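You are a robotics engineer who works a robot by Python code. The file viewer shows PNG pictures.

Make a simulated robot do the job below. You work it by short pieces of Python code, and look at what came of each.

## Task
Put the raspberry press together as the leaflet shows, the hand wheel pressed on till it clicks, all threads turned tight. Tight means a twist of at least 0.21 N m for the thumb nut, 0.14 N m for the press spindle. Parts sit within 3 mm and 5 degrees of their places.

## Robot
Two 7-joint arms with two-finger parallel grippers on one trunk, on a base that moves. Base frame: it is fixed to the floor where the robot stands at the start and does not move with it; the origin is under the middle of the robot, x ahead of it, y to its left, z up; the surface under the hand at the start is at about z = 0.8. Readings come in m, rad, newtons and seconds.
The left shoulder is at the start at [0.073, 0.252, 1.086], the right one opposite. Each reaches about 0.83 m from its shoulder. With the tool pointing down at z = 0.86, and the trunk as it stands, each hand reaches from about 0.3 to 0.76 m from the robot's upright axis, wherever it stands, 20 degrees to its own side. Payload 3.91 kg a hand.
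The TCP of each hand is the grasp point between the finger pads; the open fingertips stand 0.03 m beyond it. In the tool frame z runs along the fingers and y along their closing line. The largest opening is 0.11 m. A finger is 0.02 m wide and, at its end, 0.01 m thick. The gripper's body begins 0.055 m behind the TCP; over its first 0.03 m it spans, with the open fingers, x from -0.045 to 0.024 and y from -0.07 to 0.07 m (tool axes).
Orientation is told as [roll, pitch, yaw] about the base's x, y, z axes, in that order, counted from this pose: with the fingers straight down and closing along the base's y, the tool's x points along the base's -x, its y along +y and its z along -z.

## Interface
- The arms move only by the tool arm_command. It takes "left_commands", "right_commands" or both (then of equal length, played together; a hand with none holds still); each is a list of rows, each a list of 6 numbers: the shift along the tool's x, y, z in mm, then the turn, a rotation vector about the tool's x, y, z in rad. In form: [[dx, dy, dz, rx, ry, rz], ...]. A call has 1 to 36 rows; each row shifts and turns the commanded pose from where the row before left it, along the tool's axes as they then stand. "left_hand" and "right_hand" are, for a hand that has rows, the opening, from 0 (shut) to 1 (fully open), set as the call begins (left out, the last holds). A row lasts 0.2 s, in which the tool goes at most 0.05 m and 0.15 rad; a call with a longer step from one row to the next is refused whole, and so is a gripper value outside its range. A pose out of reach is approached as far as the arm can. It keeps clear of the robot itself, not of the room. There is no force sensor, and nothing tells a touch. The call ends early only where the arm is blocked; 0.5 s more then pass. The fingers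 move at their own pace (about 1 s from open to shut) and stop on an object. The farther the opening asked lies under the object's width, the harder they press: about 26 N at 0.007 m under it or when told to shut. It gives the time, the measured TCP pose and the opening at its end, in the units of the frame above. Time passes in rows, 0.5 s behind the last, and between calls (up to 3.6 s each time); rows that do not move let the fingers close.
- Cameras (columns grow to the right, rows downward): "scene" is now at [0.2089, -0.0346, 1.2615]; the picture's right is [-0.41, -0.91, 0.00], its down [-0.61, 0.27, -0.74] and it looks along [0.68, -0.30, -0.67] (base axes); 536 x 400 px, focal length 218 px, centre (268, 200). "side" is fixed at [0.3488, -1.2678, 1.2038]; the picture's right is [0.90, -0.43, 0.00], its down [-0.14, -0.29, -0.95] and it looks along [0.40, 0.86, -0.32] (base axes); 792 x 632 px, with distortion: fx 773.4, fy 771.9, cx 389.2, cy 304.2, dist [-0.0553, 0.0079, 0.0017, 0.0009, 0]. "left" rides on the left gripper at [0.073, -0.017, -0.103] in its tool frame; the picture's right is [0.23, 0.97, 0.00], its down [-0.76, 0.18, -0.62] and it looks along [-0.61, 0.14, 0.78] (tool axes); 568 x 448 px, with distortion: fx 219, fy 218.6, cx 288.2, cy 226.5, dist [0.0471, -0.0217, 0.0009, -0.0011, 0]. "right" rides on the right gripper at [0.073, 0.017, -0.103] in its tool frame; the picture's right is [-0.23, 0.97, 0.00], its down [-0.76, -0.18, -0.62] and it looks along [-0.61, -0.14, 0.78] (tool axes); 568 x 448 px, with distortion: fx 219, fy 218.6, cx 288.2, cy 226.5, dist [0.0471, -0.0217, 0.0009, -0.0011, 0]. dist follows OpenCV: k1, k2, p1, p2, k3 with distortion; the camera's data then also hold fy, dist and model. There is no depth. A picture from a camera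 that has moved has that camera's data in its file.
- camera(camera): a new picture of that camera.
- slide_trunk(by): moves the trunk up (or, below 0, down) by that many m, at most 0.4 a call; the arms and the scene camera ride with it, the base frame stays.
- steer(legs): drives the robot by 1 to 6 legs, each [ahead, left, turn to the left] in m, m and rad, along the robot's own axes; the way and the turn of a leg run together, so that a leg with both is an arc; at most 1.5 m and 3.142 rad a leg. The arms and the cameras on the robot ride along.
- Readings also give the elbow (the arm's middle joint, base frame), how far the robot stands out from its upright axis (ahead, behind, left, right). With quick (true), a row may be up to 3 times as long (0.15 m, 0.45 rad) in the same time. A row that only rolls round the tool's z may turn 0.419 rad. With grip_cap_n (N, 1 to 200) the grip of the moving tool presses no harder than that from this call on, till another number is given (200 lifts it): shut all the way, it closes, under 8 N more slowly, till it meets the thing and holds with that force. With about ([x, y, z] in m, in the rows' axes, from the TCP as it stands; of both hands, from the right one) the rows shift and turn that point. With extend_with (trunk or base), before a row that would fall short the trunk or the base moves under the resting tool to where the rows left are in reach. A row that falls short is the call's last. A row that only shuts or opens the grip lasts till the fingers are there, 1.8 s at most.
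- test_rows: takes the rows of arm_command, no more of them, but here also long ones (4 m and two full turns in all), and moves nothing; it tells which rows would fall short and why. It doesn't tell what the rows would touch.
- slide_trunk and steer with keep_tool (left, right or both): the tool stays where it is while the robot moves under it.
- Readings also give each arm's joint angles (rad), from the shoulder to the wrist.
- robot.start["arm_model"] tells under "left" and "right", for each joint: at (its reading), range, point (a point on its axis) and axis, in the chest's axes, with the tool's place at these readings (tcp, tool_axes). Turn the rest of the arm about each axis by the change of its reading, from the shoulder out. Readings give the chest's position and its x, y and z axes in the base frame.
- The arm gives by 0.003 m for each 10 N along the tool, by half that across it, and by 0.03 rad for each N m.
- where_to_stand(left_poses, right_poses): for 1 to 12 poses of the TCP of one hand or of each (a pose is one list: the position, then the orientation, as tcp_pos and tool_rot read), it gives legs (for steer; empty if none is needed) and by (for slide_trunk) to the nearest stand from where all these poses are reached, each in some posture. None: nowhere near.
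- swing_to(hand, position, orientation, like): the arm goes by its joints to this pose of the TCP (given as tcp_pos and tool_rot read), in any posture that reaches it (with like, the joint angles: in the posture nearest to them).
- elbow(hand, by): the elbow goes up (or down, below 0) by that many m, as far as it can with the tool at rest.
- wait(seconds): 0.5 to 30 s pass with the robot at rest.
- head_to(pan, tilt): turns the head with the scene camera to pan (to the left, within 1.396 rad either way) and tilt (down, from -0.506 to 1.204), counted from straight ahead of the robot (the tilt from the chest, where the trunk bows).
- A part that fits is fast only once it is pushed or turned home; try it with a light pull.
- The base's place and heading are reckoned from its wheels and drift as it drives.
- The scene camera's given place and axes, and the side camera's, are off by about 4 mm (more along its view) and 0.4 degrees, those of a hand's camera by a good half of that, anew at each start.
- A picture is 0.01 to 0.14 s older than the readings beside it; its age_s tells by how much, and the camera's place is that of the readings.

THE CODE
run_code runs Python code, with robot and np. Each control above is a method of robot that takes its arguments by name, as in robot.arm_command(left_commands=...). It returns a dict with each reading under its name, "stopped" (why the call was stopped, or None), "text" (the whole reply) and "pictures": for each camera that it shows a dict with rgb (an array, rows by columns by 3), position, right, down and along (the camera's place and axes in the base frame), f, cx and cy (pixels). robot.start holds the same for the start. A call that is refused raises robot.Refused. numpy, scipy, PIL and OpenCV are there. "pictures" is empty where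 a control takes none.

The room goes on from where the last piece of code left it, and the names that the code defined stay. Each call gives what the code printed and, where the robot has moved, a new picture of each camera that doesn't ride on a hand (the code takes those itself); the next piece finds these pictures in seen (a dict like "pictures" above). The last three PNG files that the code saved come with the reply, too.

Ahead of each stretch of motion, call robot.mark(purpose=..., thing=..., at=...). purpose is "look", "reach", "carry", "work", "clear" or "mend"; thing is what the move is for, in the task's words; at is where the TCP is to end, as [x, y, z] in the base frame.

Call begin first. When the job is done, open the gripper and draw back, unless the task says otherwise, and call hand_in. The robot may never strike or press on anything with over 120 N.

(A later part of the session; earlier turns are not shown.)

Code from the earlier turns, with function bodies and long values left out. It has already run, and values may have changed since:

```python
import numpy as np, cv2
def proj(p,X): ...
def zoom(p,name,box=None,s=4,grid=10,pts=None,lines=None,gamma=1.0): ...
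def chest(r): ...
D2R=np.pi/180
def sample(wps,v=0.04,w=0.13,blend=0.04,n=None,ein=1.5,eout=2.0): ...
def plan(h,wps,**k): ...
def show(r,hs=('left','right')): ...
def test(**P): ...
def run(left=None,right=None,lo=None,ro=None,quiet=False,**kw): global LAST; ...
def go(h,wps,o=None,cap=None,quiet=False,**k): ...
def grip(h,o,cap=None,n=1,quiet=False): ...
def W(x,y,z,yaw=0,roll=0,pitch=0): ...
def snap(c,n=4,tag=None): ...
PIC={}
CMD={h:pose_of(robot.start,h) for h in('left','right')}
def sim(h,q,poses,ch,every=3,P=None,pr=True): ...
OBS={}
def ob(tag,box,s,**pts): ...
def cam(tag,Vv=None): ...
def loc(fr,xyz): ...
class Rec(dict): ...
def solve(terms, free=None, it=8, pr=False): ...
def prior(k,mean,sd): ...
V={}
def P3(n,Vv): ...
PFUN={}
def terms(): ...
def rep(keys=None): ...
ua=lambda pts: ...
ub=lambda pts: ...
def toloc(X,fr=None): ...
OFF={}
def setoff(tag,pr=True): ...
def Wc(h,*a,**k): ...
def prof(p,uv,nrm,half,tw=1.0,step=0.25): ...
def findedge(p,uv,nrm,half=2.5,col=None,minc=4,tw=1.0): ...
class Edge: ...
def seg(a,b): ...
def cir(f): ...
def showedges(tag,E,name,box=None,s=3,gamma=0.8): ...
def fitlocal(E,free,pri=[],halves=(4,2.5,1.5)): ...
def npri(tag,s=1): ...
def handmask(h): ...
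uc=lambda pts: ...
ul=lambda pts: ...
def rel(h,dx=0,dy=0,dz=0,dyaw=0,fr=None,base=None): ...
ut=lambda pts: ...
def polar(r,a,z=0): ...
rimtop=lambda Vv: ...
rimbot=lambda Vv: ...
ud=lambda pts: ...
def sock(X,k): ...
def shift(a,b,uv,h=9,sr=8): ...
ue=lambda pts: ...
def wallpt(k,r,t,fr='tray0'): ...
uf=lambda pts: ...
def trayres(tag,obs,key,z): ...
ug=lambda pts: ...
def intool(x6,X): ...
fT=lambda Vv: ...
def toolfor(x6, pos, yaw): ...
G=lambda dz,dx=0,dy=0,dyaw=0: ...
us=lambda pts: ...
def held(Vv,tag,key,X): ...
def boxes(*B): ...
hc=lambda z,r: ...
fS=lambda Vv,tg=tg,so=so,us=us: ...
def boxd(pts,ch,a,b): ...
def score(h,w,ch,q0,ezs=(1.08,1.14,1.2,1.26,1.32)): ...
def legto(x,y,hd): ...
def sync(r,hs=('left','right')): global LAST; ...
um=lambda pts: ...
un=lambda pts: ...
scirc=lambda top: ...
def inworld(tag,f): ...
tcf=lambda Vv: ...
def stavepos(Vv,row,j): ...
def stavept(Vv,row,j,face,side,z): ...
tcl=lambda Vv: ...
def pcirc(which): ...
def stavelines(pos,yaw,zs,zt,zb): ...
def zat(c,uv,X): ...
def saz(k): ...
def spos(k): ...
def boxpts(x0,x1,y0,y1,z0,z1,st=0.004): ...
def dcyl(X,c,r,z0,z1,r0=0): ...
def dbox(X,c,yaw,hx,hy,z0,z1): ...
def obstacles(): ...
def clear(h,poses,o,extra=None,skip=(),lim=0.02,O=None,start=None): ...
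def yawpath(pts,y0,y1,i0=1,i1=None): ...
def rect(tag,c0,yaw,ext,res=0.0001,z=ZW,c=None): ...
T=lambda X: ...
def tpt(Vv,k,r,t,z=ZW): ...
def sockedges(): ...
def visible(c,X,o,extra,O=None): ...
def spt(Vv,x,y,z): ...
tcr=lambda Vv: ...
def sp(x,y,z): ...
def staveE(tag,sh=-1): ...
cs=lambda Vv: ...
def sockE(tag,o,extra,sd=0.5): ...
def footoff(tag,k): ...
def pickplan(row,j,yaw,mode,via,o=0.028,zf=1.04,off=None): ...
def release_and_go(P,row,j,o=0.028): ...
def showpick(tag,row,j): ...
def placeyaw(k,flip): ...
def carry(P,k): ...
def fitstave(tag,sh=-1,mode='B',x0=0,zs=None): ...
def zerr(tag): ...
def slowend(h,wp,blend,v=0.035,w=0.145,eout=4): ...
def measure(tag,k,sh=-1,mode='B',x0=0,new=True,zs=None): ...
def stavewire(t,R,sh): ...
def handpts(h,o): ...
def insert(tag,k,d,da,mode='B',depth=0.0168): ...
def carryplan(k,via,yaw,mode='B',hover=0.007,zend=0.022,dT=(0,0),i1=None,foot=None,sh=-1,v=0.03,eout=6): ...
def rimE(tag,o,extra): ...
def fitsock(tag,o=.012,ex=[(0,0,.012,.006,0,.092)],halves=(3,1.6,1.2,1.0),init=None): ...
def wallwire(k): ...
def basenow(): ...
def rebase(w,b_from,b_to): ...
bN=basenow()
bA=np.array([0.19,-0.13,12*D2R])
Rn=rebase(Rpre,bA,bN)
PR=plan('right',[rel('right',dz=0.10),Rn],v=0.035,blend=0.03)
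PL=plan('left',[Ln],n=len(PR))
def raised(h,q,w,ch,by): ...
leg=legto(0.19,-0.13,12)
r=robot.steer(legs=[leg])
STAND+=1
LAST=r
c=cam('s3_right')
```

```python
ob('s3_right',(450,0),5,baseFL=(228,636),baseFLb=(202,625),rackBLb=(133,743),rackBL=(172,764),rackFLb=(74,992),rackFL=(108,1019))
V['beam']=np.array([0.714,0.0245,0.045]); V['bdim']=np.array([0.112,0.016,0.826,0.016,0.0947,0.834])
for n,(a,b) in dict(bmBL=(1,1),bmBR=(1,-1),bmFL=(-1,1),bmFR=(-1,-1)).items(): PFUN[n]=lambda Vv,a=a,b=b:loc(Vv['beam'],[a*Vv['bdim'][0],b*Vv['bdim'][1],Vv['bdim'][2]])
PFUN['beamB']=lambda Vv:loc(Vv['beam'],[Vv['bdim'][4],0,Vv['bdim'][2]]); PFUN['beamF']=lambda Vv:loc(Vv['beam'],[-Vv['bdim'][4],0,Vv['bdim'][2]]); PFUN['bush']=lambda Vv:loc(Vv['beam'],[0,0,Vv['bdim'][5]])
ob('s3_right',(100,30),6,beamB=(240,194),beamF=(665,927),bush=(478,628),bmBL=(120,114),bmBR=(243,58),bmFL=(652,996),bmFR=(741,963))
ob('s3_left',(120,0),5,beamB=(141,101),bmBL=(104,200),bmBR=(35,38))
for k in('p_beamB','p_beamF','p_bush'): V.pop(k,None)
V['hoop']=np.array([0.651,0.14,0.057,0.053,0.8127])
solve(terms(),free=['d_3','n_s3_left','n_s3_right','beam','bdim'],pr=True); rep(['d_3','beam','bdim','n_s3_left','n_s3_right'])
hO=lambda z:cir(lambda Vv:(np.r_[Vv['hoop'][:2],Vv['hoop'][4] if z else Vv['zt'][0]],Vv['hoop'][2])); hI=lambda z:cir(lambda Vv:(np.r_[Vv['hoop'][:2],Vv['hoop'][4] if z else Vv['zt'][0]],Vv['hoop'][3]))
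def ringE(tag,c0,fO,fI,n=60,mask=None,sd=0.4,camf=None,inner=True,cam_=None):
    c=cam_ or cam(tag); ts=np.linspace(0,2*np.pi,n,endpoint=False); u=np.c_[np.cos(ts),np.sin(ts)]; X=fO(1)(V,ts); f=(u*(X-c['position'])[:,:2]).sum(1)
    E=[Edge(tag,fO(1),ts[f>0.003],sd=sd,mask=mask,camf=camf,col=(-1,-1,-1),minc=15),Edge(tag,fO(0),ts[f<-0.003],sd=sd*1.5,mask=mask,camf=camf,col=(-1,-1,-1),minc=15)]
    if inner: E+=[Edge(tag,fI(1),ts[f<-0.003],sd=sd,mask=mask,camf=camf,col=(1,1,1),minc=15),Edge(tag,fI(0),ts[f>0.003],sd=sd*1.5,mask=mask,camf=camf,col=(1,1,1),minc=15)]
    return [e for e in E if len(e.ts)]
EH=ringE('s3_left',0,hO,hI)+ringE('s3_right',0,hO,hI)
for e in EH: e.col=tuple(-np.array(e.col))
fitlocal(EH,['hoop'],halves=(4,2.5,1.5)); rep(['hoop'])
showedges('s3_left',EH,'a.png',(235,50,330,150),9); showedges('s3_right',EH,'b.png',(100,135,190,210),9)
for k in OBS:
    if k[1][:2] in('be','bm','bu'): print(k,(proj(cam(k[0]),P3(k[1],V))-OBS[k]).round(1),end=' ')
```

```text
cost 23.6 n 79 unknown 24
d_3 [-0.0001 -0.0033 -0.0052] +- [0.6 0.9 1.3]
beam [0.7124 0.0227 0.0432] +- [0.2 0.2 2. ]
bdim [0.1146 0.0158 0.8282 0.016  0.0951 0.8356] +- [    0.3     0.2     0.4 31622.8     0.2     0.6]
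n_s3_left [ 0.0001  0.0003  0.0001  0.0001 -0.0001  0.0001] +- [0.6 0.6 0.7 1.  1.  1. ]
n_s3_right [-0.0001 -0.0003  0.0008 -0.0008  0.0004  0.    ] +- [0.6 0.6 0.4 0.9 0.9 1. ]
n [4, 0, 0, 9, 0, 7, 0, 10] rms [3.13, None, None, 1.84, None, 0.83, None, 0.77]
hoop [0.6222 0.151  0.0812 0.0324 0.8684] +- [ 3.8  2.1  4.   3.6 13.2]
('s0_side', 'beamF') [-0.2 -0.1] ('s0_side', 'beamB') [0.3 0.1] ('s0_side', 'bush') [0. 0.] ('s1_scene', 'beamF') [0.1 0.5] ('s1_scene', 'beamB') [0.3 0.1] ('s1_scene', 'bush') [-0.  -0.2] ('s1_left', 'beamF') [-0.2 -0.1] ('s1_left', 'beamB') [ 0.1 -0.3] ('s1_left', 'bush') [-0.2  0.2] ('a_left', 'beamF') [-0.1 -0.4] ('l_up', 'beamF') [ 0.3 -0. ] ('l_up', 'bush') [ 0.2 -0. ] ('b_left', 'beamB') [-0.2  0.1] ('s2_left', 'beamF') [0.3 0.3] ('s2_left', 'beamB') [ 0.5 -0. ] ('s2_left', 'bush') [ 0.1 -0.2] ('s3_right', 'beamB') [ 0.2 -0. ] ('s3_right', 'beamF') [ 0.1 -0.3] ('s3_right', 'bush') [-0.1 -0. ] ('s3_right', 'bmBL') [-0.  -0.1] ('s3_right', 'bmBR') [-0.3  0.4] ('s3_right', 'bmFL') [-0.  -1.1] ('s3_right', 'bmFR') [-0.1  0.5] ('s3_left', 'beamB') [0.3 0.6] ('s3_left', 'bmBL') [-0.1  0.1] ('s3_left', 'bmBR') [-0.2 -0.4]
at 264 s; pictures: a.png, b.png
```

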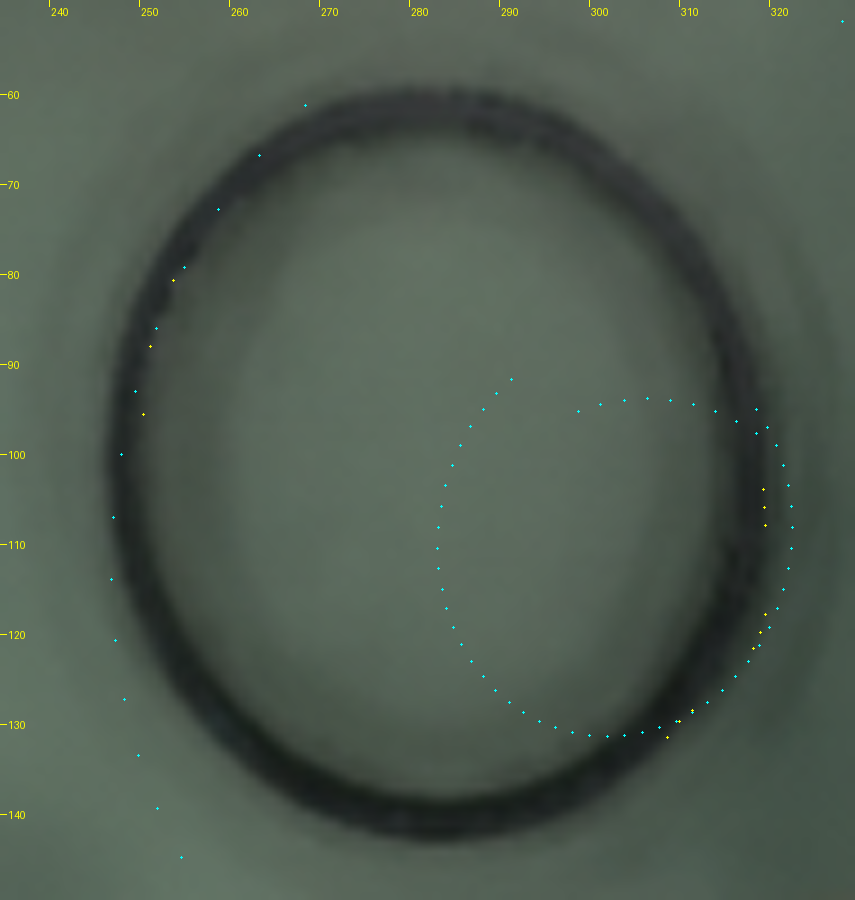

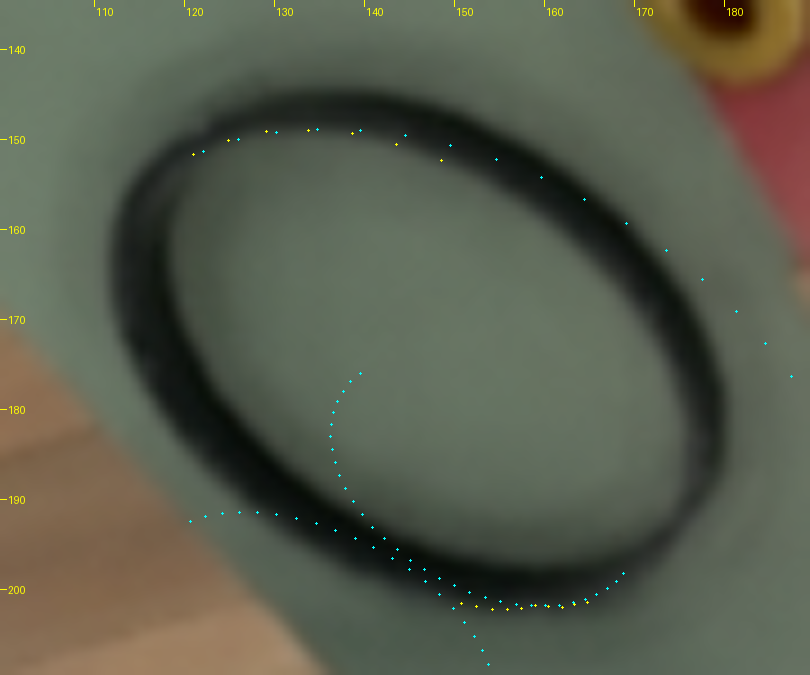

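```python
V['hoop']=np.array([0.651,0.14,0.057,0.053,0.8127])
EH=ringE('s3_left',0,hO,hI)+ringE('s3_right',0,hO,hI)
fitlocal(EH,['hoop'],halves=(4,2.5,1.5)); rep(['hoop'])
showedges('s3_left',EH,'a.png',(235,50,330,150),9); showedges('s3_right',EH,'b.png',(100,135,190,210),9)
c=cam('s3_side'); t=np.linspace(0,2*np.pi,60); zoom(PIC['s3_side'],'c.png',(175,240,335,300),7,10,gamma=0.7,lines=[proj(c,hO(z)(V,t)) for z in(0,1)])
setoff('s3_left'); setoff('s3_right')
```

```text
n [41, 9, 5, 36, 31, 26, 26, 32] rms [0.28, 0.22, 1.32, 0.43, 0.25, 0.37, 0.22, 0.52]
hoop [0.6531 0.1391 0.0575 0.0528 0.812 ] +- [0.3 0.3 0.3 0.3 0.9]
off left [ 1.4 -5.4  0.1 -0.  -0.2 -5.1]
off right [-0.3 -6.3  0.8  0.8 -0.4 -5.1]
at 264 s; pictures: a.png, b.png, c.png
```

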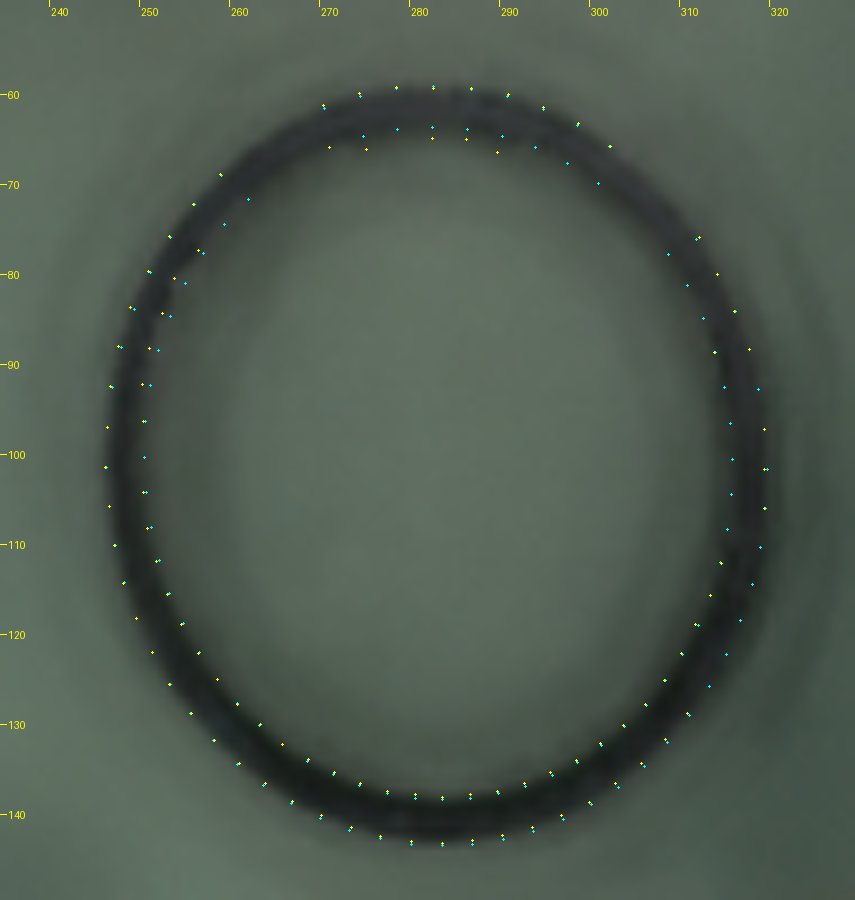

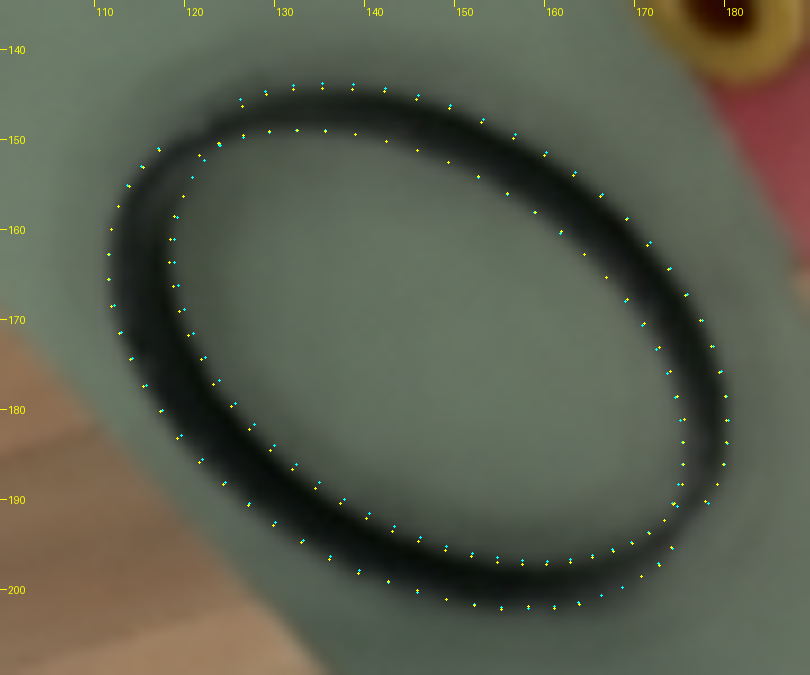

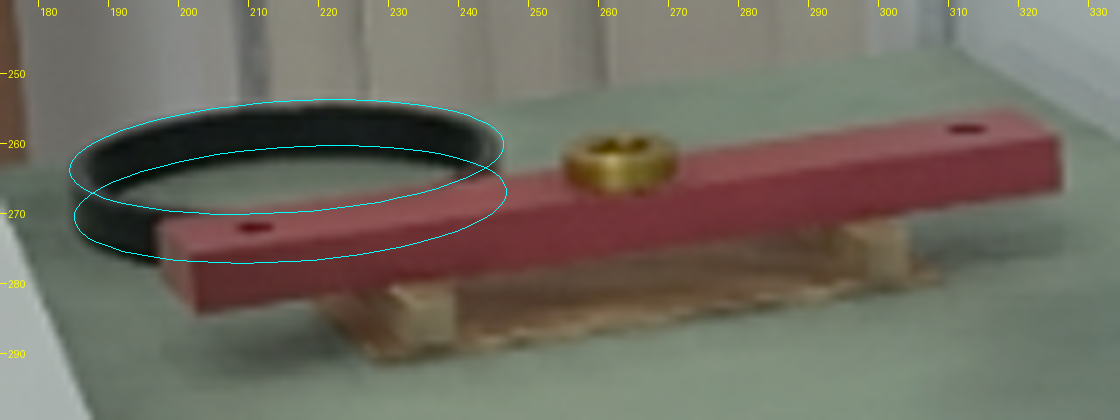

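```python
OFF['left']=np.array([0.0014,-0.0054,0.0,0,0,-0.005])
g=Wc('left',0.6531,0.1391,0.8362,72)
P=plan('left',[g],v=0.04,eout=4); sim('left',np.array(LAST['left_joint angles']),P,chest(LAST),every=3); test(left=P)
robot.mark(purpose='reach',thing='hoop',at=[0.653,0.139,0.836])
r=run(left=P,lo=0.074)
snap('left',tag='h_left0'); snap('side',tag='h_side0'); V['n_h_left0']=np.zeros(6)
c=cam('h_left0'); zoom(PIC['h_left0'],'a.png',(170,70,410,280),5,10,gamma=0.7,lines=[proj(c,hO(1)(V,t)),proj(c,hI(1)(V,t))])
zoom(PIC['h_side0'],'c.png',(175,200,295,290),9,10,gamma=0.7); print(c['tool'][0])
```

```text
2 [0.647 0.151 1.017] 72 q [ 2.04  0.62 -1.68  1.7  -1.49  1.52 -1.05] elb [0.421 0.361 1.221] err 0.0 clear 0.194
  5 [0.65  0.147 0.909] 72 q [ 1.87  0.58 -1.77  1.64 -1.64  1.35 -1.04] elb [0.43  0.352 1.169] err 0.0 clear 0.137
  8 [0.652 0.145 0.841] 72 q [ 1.76  0.53 -1.82  1.55 -1.72  1.24 -1.05] elb [0.435 0.339 1.134] err 0.0 clear 0.123
  9 [0.652 0.144 0.836] 72 q [ 1.76  0.53 -1.82  1.54 -1.72  1.23 -1.05] elb [0.436 0.338 1.132] err 0.0 clear 0.123
  min clear 0.123 max err 0.0
left 10 every row is in reach
left tcp [0.6516 0.1436 0.8359] rpy [-0.06  0.   72.14] err mm [-0.1 -0.9 -0.3] mrad [-1.  0. -3.] open 0.074 q [ 1.74  0.53 -1.8   1.54 -1.73  1.24 -1.05] elb [0.4366, 0.3377, 1.1299]
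t 267.0 stopped None base [0.1871, -0.1247, 0.23] chest [0.2163, -0.1196, 1.2006] 0.359
[0.6533 0.1372 0.8369]
at 267 s; pictures: scene, side, a.png, c.png
```

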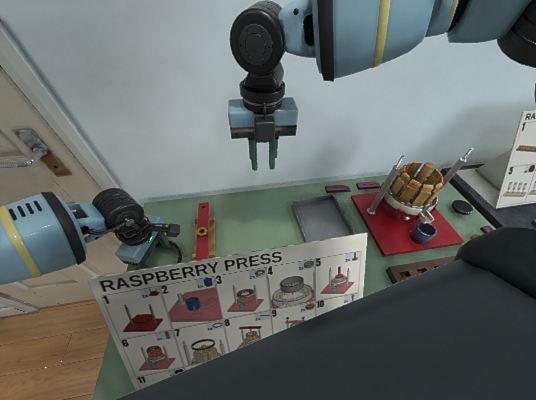

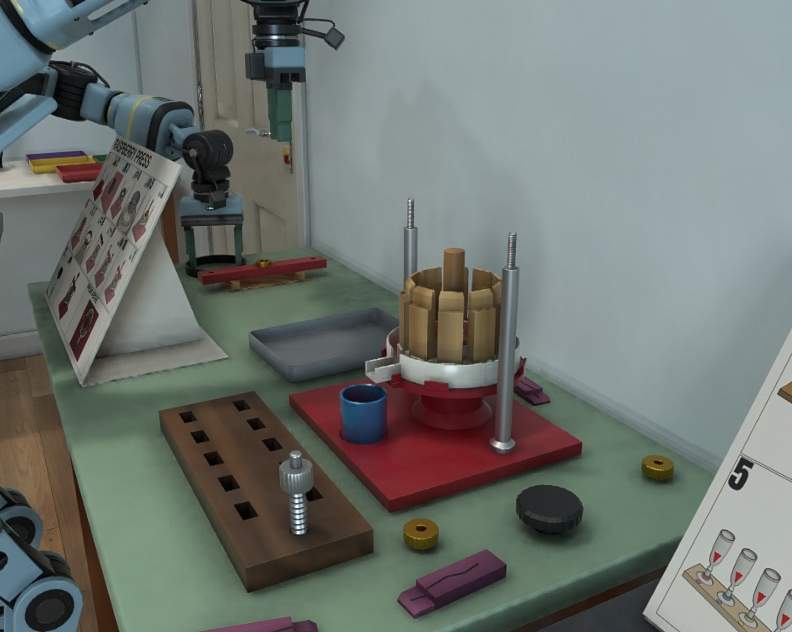

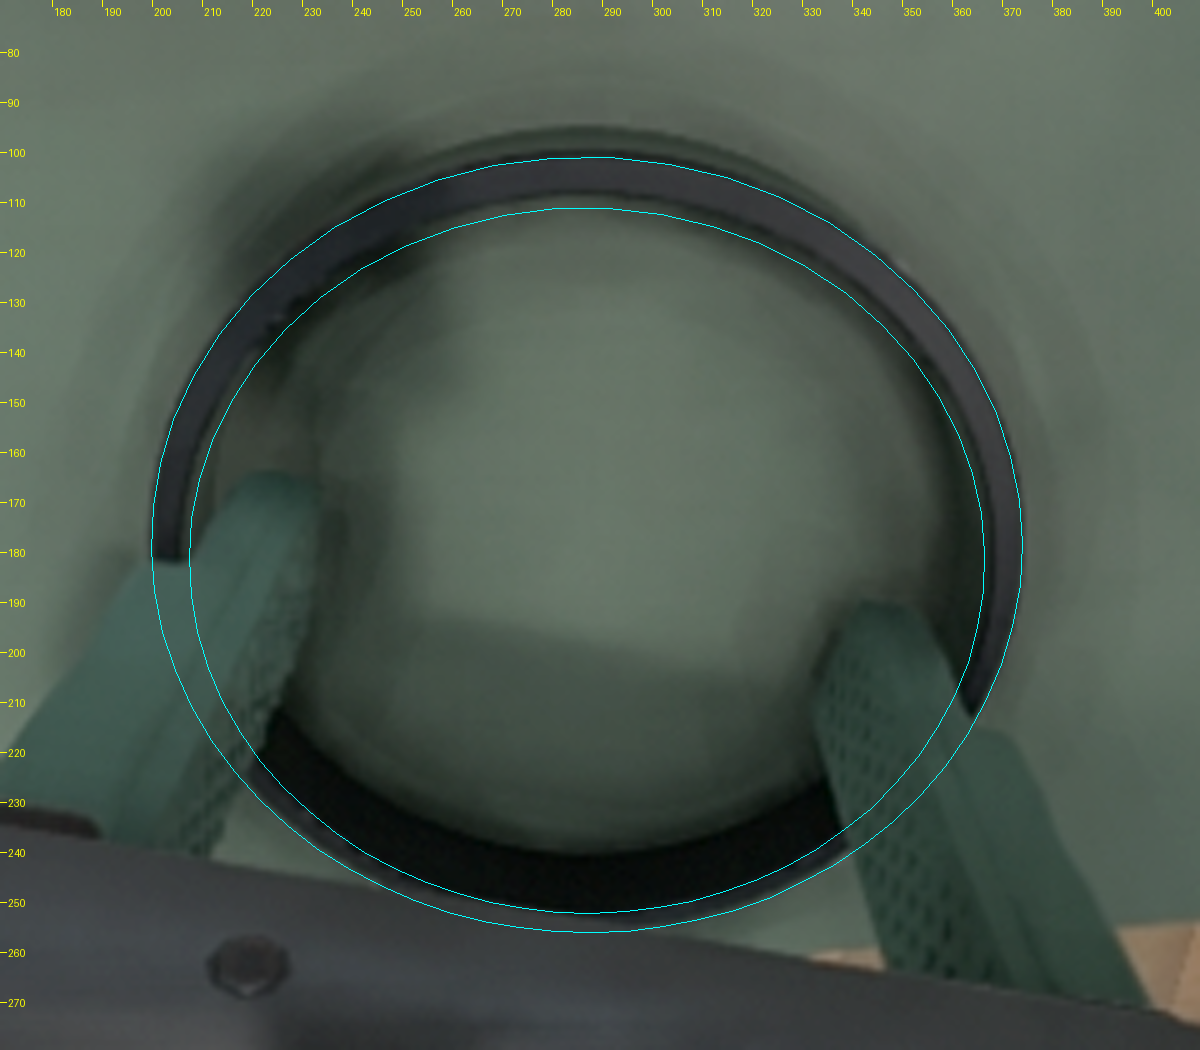

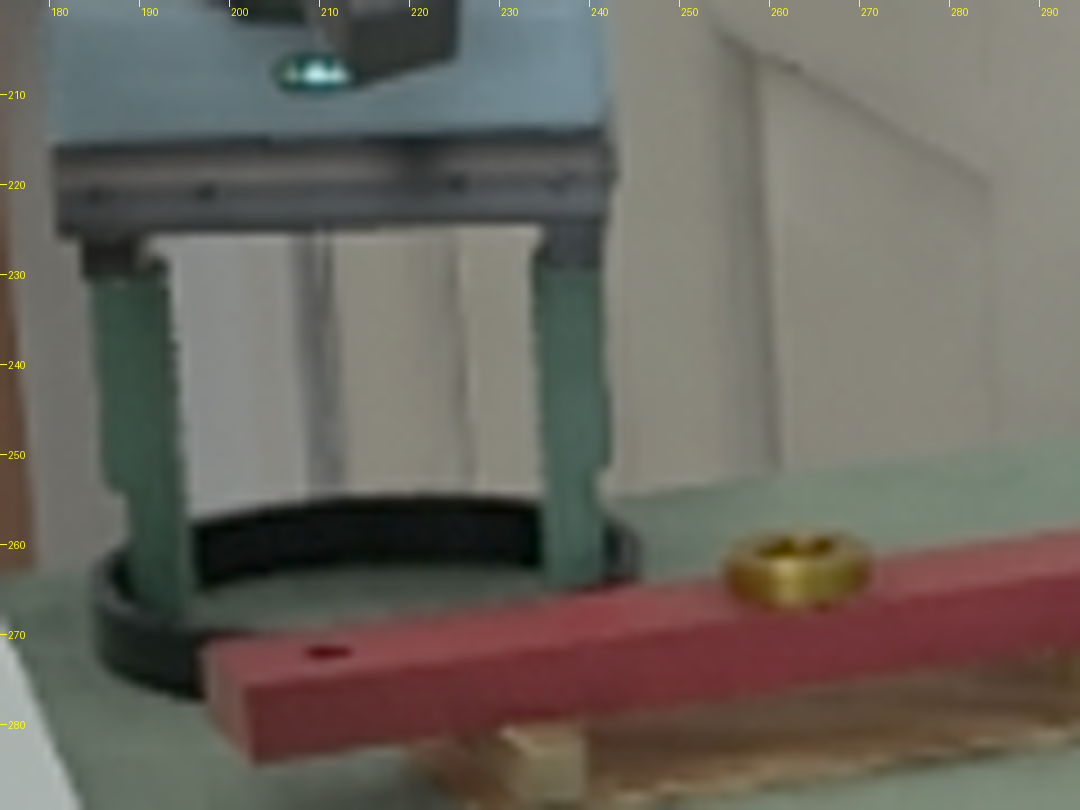

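```python
r=grip('left',0.102); snap('left',tag='h_left1')
robot.mark(purpose='carry',thing='hoop',at=[0.7435,-0.595,0.998])
r=go('left',[rel('left',dz=0.04)],v=0.02)
snap('left',tag='h_left2'); snap('side',tag='h_side2')
zoom(PIC['h_left2'],'a.png',(170,70,410,280),5,10,gamma=0.7); zoom(PIC['h_side2'],'c.png',(165,180,285,280),9,10,gamma=0.7)
```

```text
left tcp [0.6516 0.1436 0.8359] rpy [-0.17  0.   72.14] err mm [-0.1 -0.9 -0.3] mrad [-3.  0. -3.] open 0.0877 q [ 1.74  0.53 -1.8   1.54 -1.73  1.24 -1.05] elb [0.4366, 0.3377, 1.1299]
t 272.2 stopped None base [0.1871, -0.1247, 0.23] chest [0.2163, -0.1197, 1.2006] 0.359
left tcp [0.6516 0.144  0.8756] rpy [-0.06  0.   72.25] err mm [-0.1 -0.5 -0.6] mrad [-1.  0. -1.] open 0.0878 q [ 1.8   0.56 -1.77  1.6  -1.69  1.31 -1.04] elb [0.4322, 0.3437, 1.1508]
t 275.6 stopped None base [0.1871, -0.1247, 0.23] chest [0.2164, -0.1196, 1.2006] 0.359
at 279 s; pictures: scene, side, a.png, c.png
```

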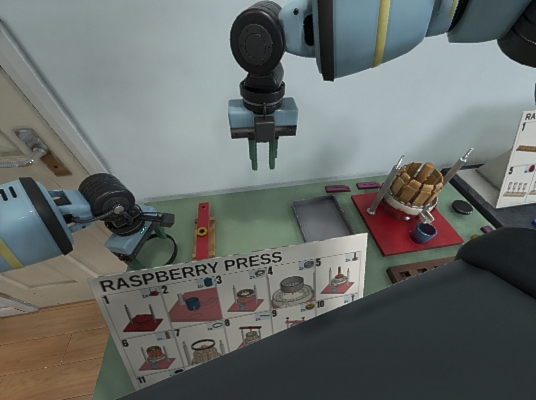

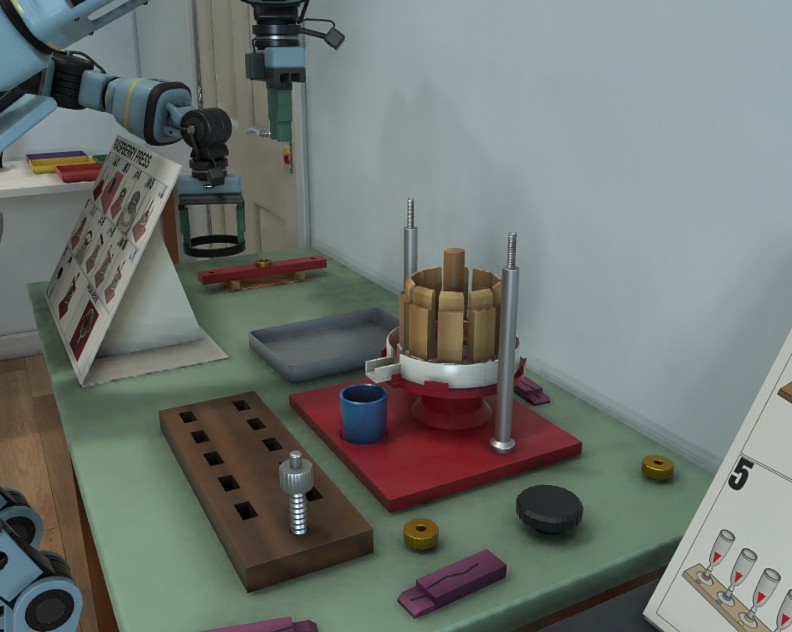

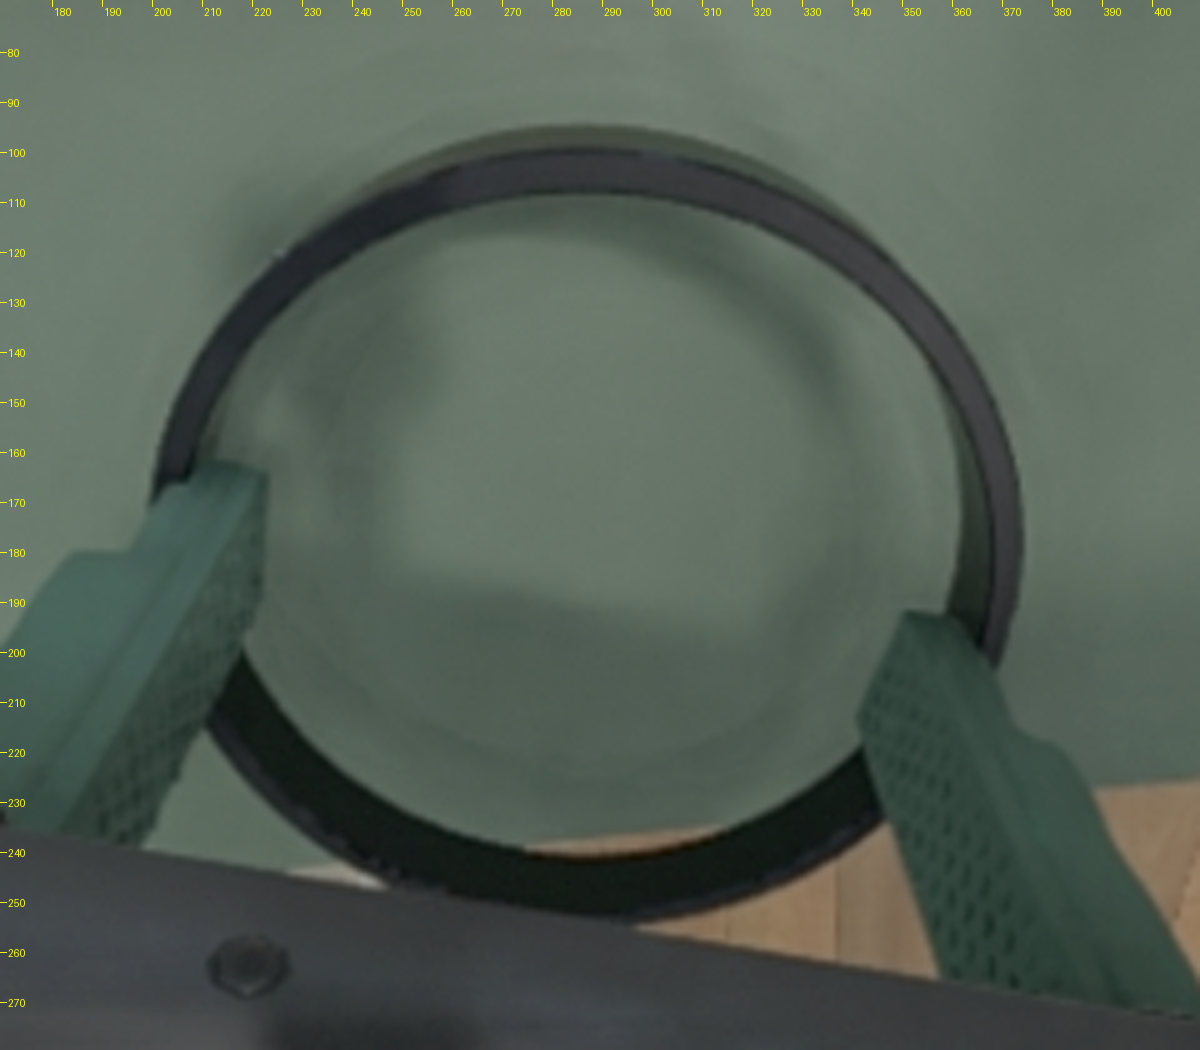

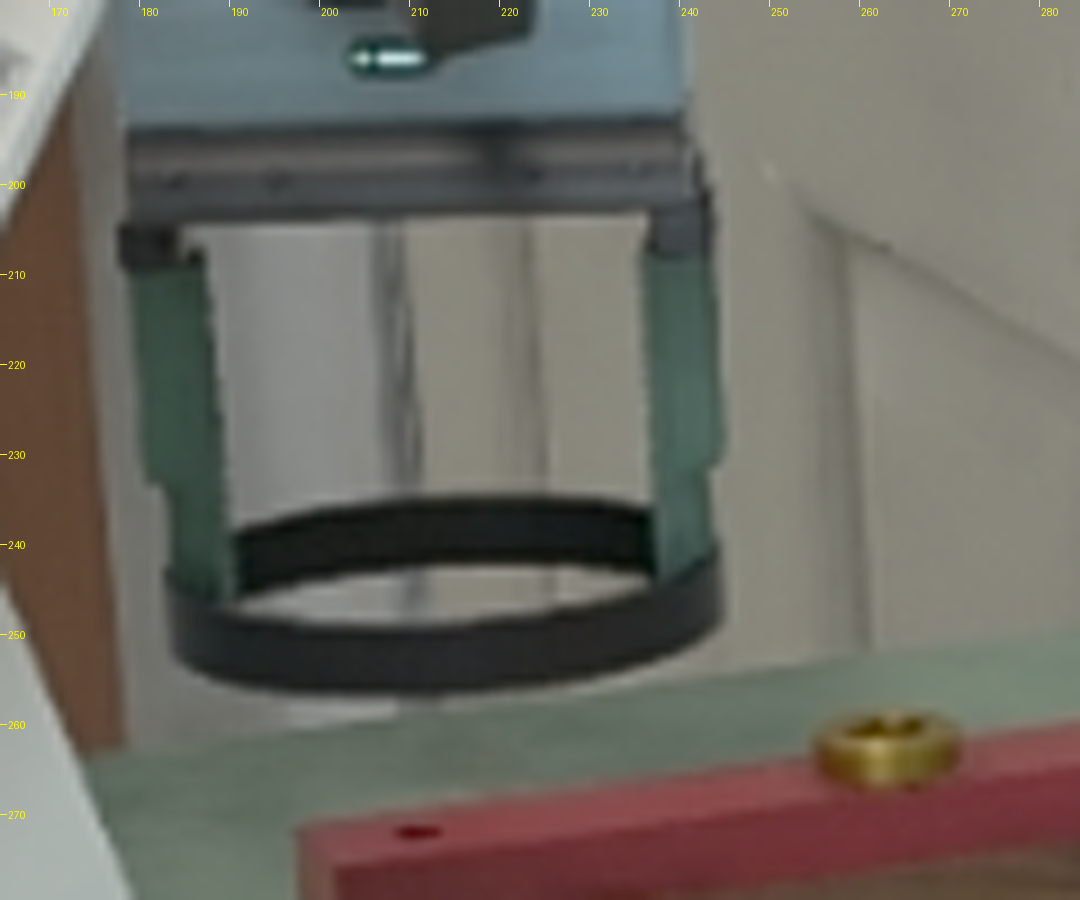

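```python
OFF['right']=np.array([-0.0003,-0.0063,0.0008,0.0008,-0.0004,-0.005])
bg=loc(V['beam'],[0.02,0,0]); byaw=180+V['beam'][2]/D2R; print(bg,byaw)
Lw=W(0.63,0.27,1.10,72)
PL=plan('left',[rel('left',dz=0.12),Lw],v=0.03,blend=0.08)
PR0=plan('right',[Wc('right',bg[0],bg[1],1.04,byaw),Wc('right',bg[0],bg[1],0.92,byaw)],v=0.035,blend=0.06,eout=3)
PR=np.r_[[CMD['right']]*4,PR0]; print(len(PL),len(PR))
ch=chest(LAST); qL=sim('left',np.array(LAST['left_joint angles']),PL,ch,every=4); qR=sim('right',np.array(LAST['right_joint angles']),PR,ch,every=4)
sim('right',qR,sample([PR[-1],Wc('right',bg[0],bg[1],0.84,byaw)]),ch,every=9)
n=max(len(PL),len(PR)); pad=lambda P:np.r_[P,np.repeat(P[-1:],n-len(P),0)]
print('gap',np.round(np.linalg.norm((pad(PL)-pad(PR))[:,:2],axis=1),3))
```

```text
[0.7324 0.0236 0.    ] 182.4732236899948
11 15
  3 [0.65  0.153 0.972] 72 q [ 1.95  0.62 -1.7   1.67 -1.56  1.46 -1.05] elb [0.422 0.358 1.196] err 0.0 clear 0.167
  7 [0.638 0.225 1.063] 72 q [ 2.1   0.78 -1.63  1.68 -1.45  1.62 -1.21] elb [0.38  0.393 1.235] err 0.0 clear 0.249
  10 [0.63 0.27 1.1 ] 72 q [ 2.16  0.85 -1.61  1.63 -1.41  1.7  -1.32] elb [0.357 0.407 1.247] err 0.0 clear 0.293
  min clear 0.129 max err 0.0
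  3 [ 0.699 -0.148  1.1  ] 179 q [ 2.51  0.47 -2.07  1.69  2.07 -1.33 -1.88] elb [ 0.579 -0.427  1.35 ] err 0.0 clear 0.238
  7 [ 0.718 -0.046  1.065] 181 q [ 2.36  0.17 -2.04  1.37  2.08 -1.31 -1.92] elb [ 0.598 -0.323  1.319] err 0.0 clear 0.21
  11 [0.733 0.03  0.97 ] 183 q [ 2.12 -0.09 -2.08  1.    2.04 -1.25 -2.  ] elb [ 0.597 -0.235  1.243] err 0.0 clear 0.164
  14 [0.733 0.03  0.919] 183 q [ 2.03 -0.11 -2.12  0.96  2.   -1.19 -2.01] elb [ 0.597 -0.228  1.212] err 0.0 clear 0.143
  min clear 0.143 max err 0.0
  3 [0.733 0.03  0.839] 183 q [ 1.86 -0.16 -2.16  0.81  1.94 -1.11 -2.06] elb [ 0.588 -0.212  1.154] err 0.0 clear 0.099
  min clear 0.099 max err 0.0
gap [0.297 0.297 0.298 0.305 0.307 0.297 0.288 0.282 0.277 0.271 0.263 0.261 0.261 0.261 0.261]
at 279 s; pictures: none, as the robot has not moved
```

```python
robot.mark(purpose='reach',thing='cross-beam',at=[float(bg[0]),float(bg[1]),0.84])
r=run(left=PL,right=PR,ro=0.055)
snap('right',tag='bm_r0'); snap('side',n=2,tag='bm_side0'); V['n_bm_r0']=np.zeros(6)
c=cam('bm_r0'); zoom(PIC['bm_r0'],'a.png',(200,20,380,260),5,10,gamma=0.7,pts=[proj(c,P3(n,V)) for n in('beamB','beamF','bush','bmBL','bmBR','bmFL','bmFR')])
zoom(PIC['bm_side0'],'b.png',(60,0,360,300),3,20,gamma=0.7)
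sim('right',np.array(r['right_joint angles']),sample([CMD['right'],Wc('right',bg[0],bg[1],0.84,byaw)]),chest(r),every=9)
```

```text
left tcp [0.6287 0.2686 1.0989] rpy [-0.06  0.   72.14] err mm [-1.3 -1.4 -1.1] mrad [-1.  0.  2.] open 0.0879 q [ 2.19  0.85 -1.64  1.64 -1.4   1.68 -1.31] elb [0.3571, 0.4082, 1.2514]
right tcp [0.732  0.0281 0.9185] rpy [   0.11   -0.29 -177.56] err mm [-0.7 -1.8 -0.7] mrad [ 3. -5. -6.] open 0.055 q [ 2.04 -0.1  -2.12  0.97  2.   -1.19 -2.  ] elb [0.5987, -0.2286, 1.2122]
t 283.5 stopped None base [0.1871, -0.1247, 0.23] chest [0.2171, -0.1199, 1.1993] 0.362
  3 [0.733 0.03  0.839] 183 q [ 1.87 -0.16 -2.16  0.82  1.94 -1.11 -2.05] elb [ 0.589 -0.213  1.154] err 0.0 clear 0.099
  min clear 0.099 max err 0.0
at 286 s; pictures: scene, side, a.png, b.png
```

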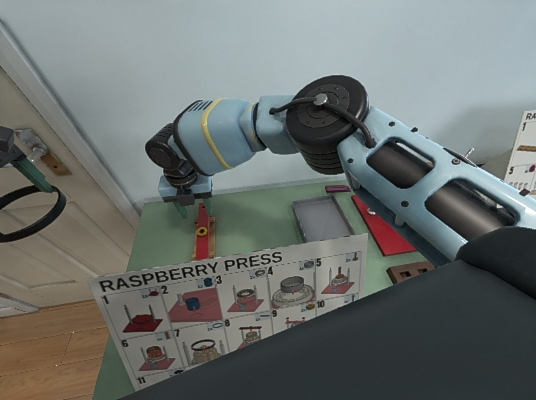

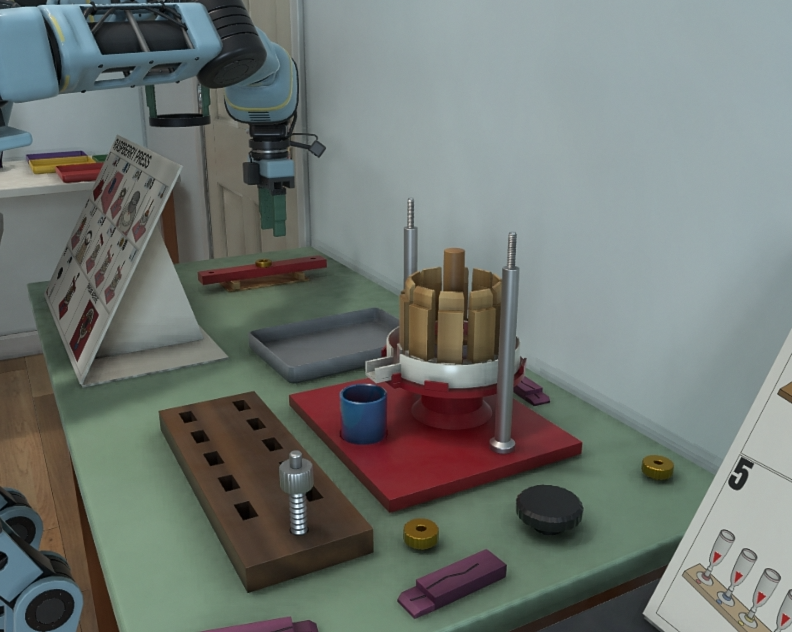

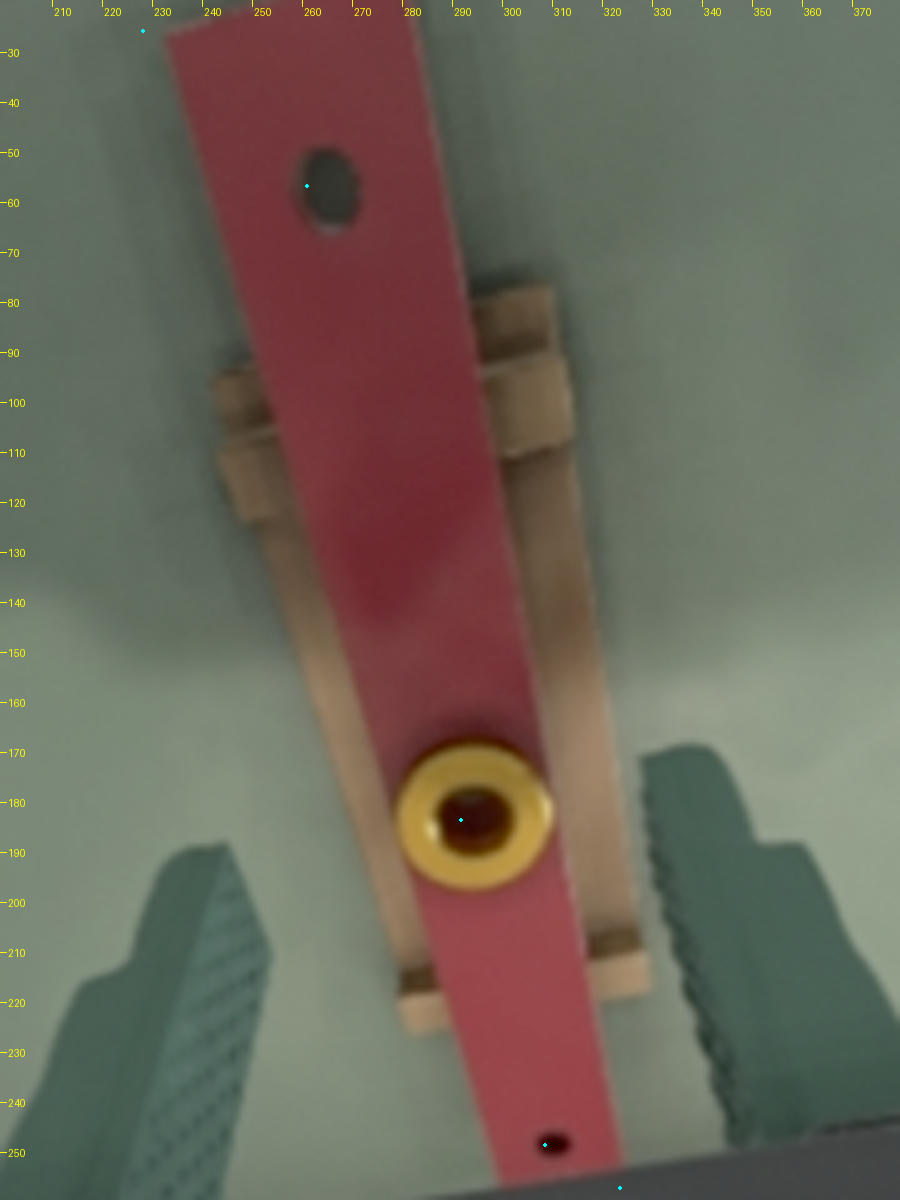

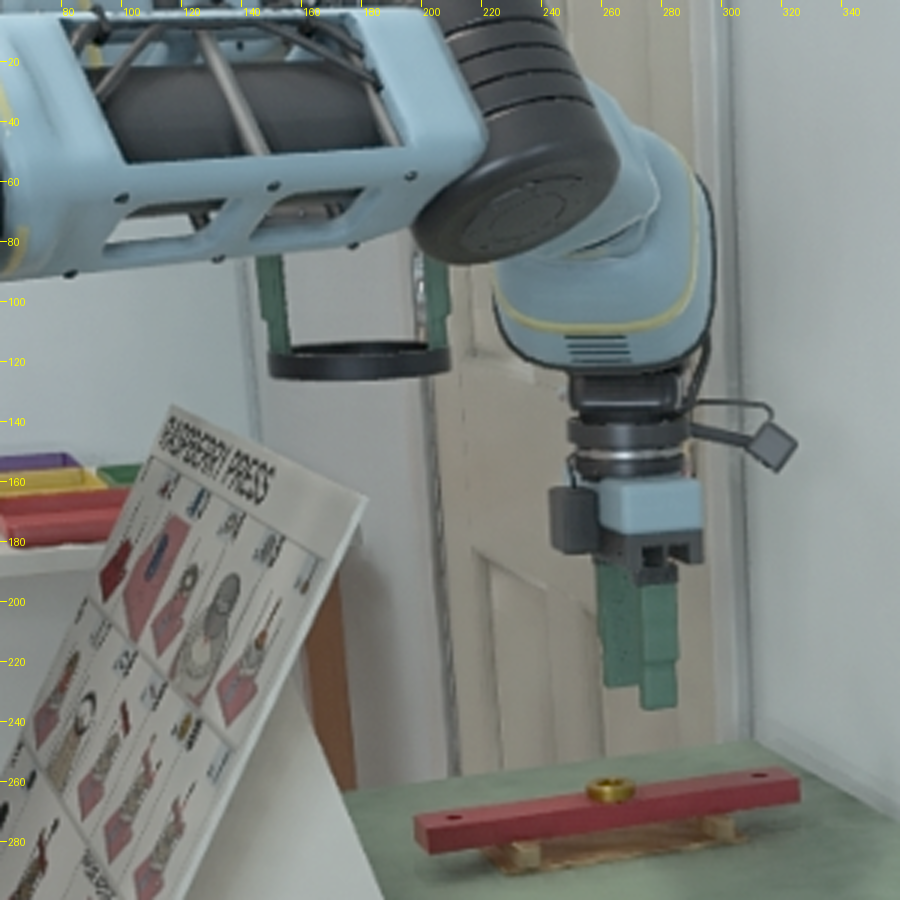

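```python
ob('bm_r0',(200,20),5,beamB=(326,190),bush=(474,818),beamF=(553,1144),bmBL=(165,36))
solve(terms(),free=['d_3','n_s3_left','n_s3_right','n_bm_r0','beam','bdim'],pr=True); rep(['d_3','beam','bdim','n_bm_r0'])
c=cam('bm_r0'); print([(k[1],(proj(c,P3(k[1],V))-OBS[k]).round(1)) for k in OBS if k[0]=='bm_r0'])
setoff('bm_r0'); bg=loc(V['beam'],[0.02,0,0]); byaw=180+V['beam'][2]/D2R
g=Wc('right',bg[0],bg[1],0.8405,byaw); print(g-CMD['right'])
r=go('right',[g],v=0.025,eout=3)
r=grip('right',0.0)
snap('right',tag='bm_r1'); snap('side',n=2,tag='bm_side1')
zoom(PIC['bm_r1'],'a.png',(170,0,400,260),4,10,gamma=0.7); zoom(PIC['bm_side1'],'b.png',(60,0,360,300),3,20,gamma=0.7)
```

```text
cost 33.3 n 93 unknown 30
d_3 [ 0.0002 -0.0026 -0.0048] +- [0.5 0.8 1.3]
beam [0.7124 0.0227 0.0429] +- [0.2 0.2 1.8]
bdim [0.1145 0.0157 0.8282 0.016  0.095  0.8353] +- [    0.3     0.2     0.4 31622.8     0.2     0.5]
n_bm_r0 [ 0.0005  0.0013  0.0006  0.0002 -0.0001  0.0002] +- [0.5 0.5 0.5 1.  1.  1. ]
[('beamB', array([-0.1, -0.2])), ('bush', array([-0.2,  0.4])), ('beamF', array([0.2, 0. ])), ('bmBL', array([-0.2, -0. ]))]
off right [ 1.4 -5.6 -1.2  2.7 -4.2 -9.5]
[-0.0016 -0.0007 -0.0775 -0.0019  0.0038  0.0042]
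right tcp [0.7305 0.0269 0.842 ] rpy [  -0.4     0.06 -176.99] err mm [-0.5 -2.3  0.3] mrad [-4. -3.  0.] open 0.055 q [ 1.87 -0.14 -2.13  0.86  1.91 -1.12 -2.03] elb [0.5933, -0.2169, 1.155]
t 290.2 stopped None base [0.1871, -0.1247, 0.23] chest [0.2172, -0.1199, 1.1992] 0.362
right tcp [0.7308 0.027  0.8418] rpy [  -0.29    0.06 -177.04] err mm [-0.2 -2.2  0.1] mrad [-2. -3. -1.] open 0.0321 q [ 1.87 -0.14 -2.13  0.86  1.91 -1.12 -2.03] elb [0.5924, -0.2181, 1.1584]
t 291.2 stopped None base [0.1871, -0.1247, 0.23] chest [0.2171, -0.1199, 1.1992] 0.362
at 294 s; pictures: scene, side, a.png, b.png
```

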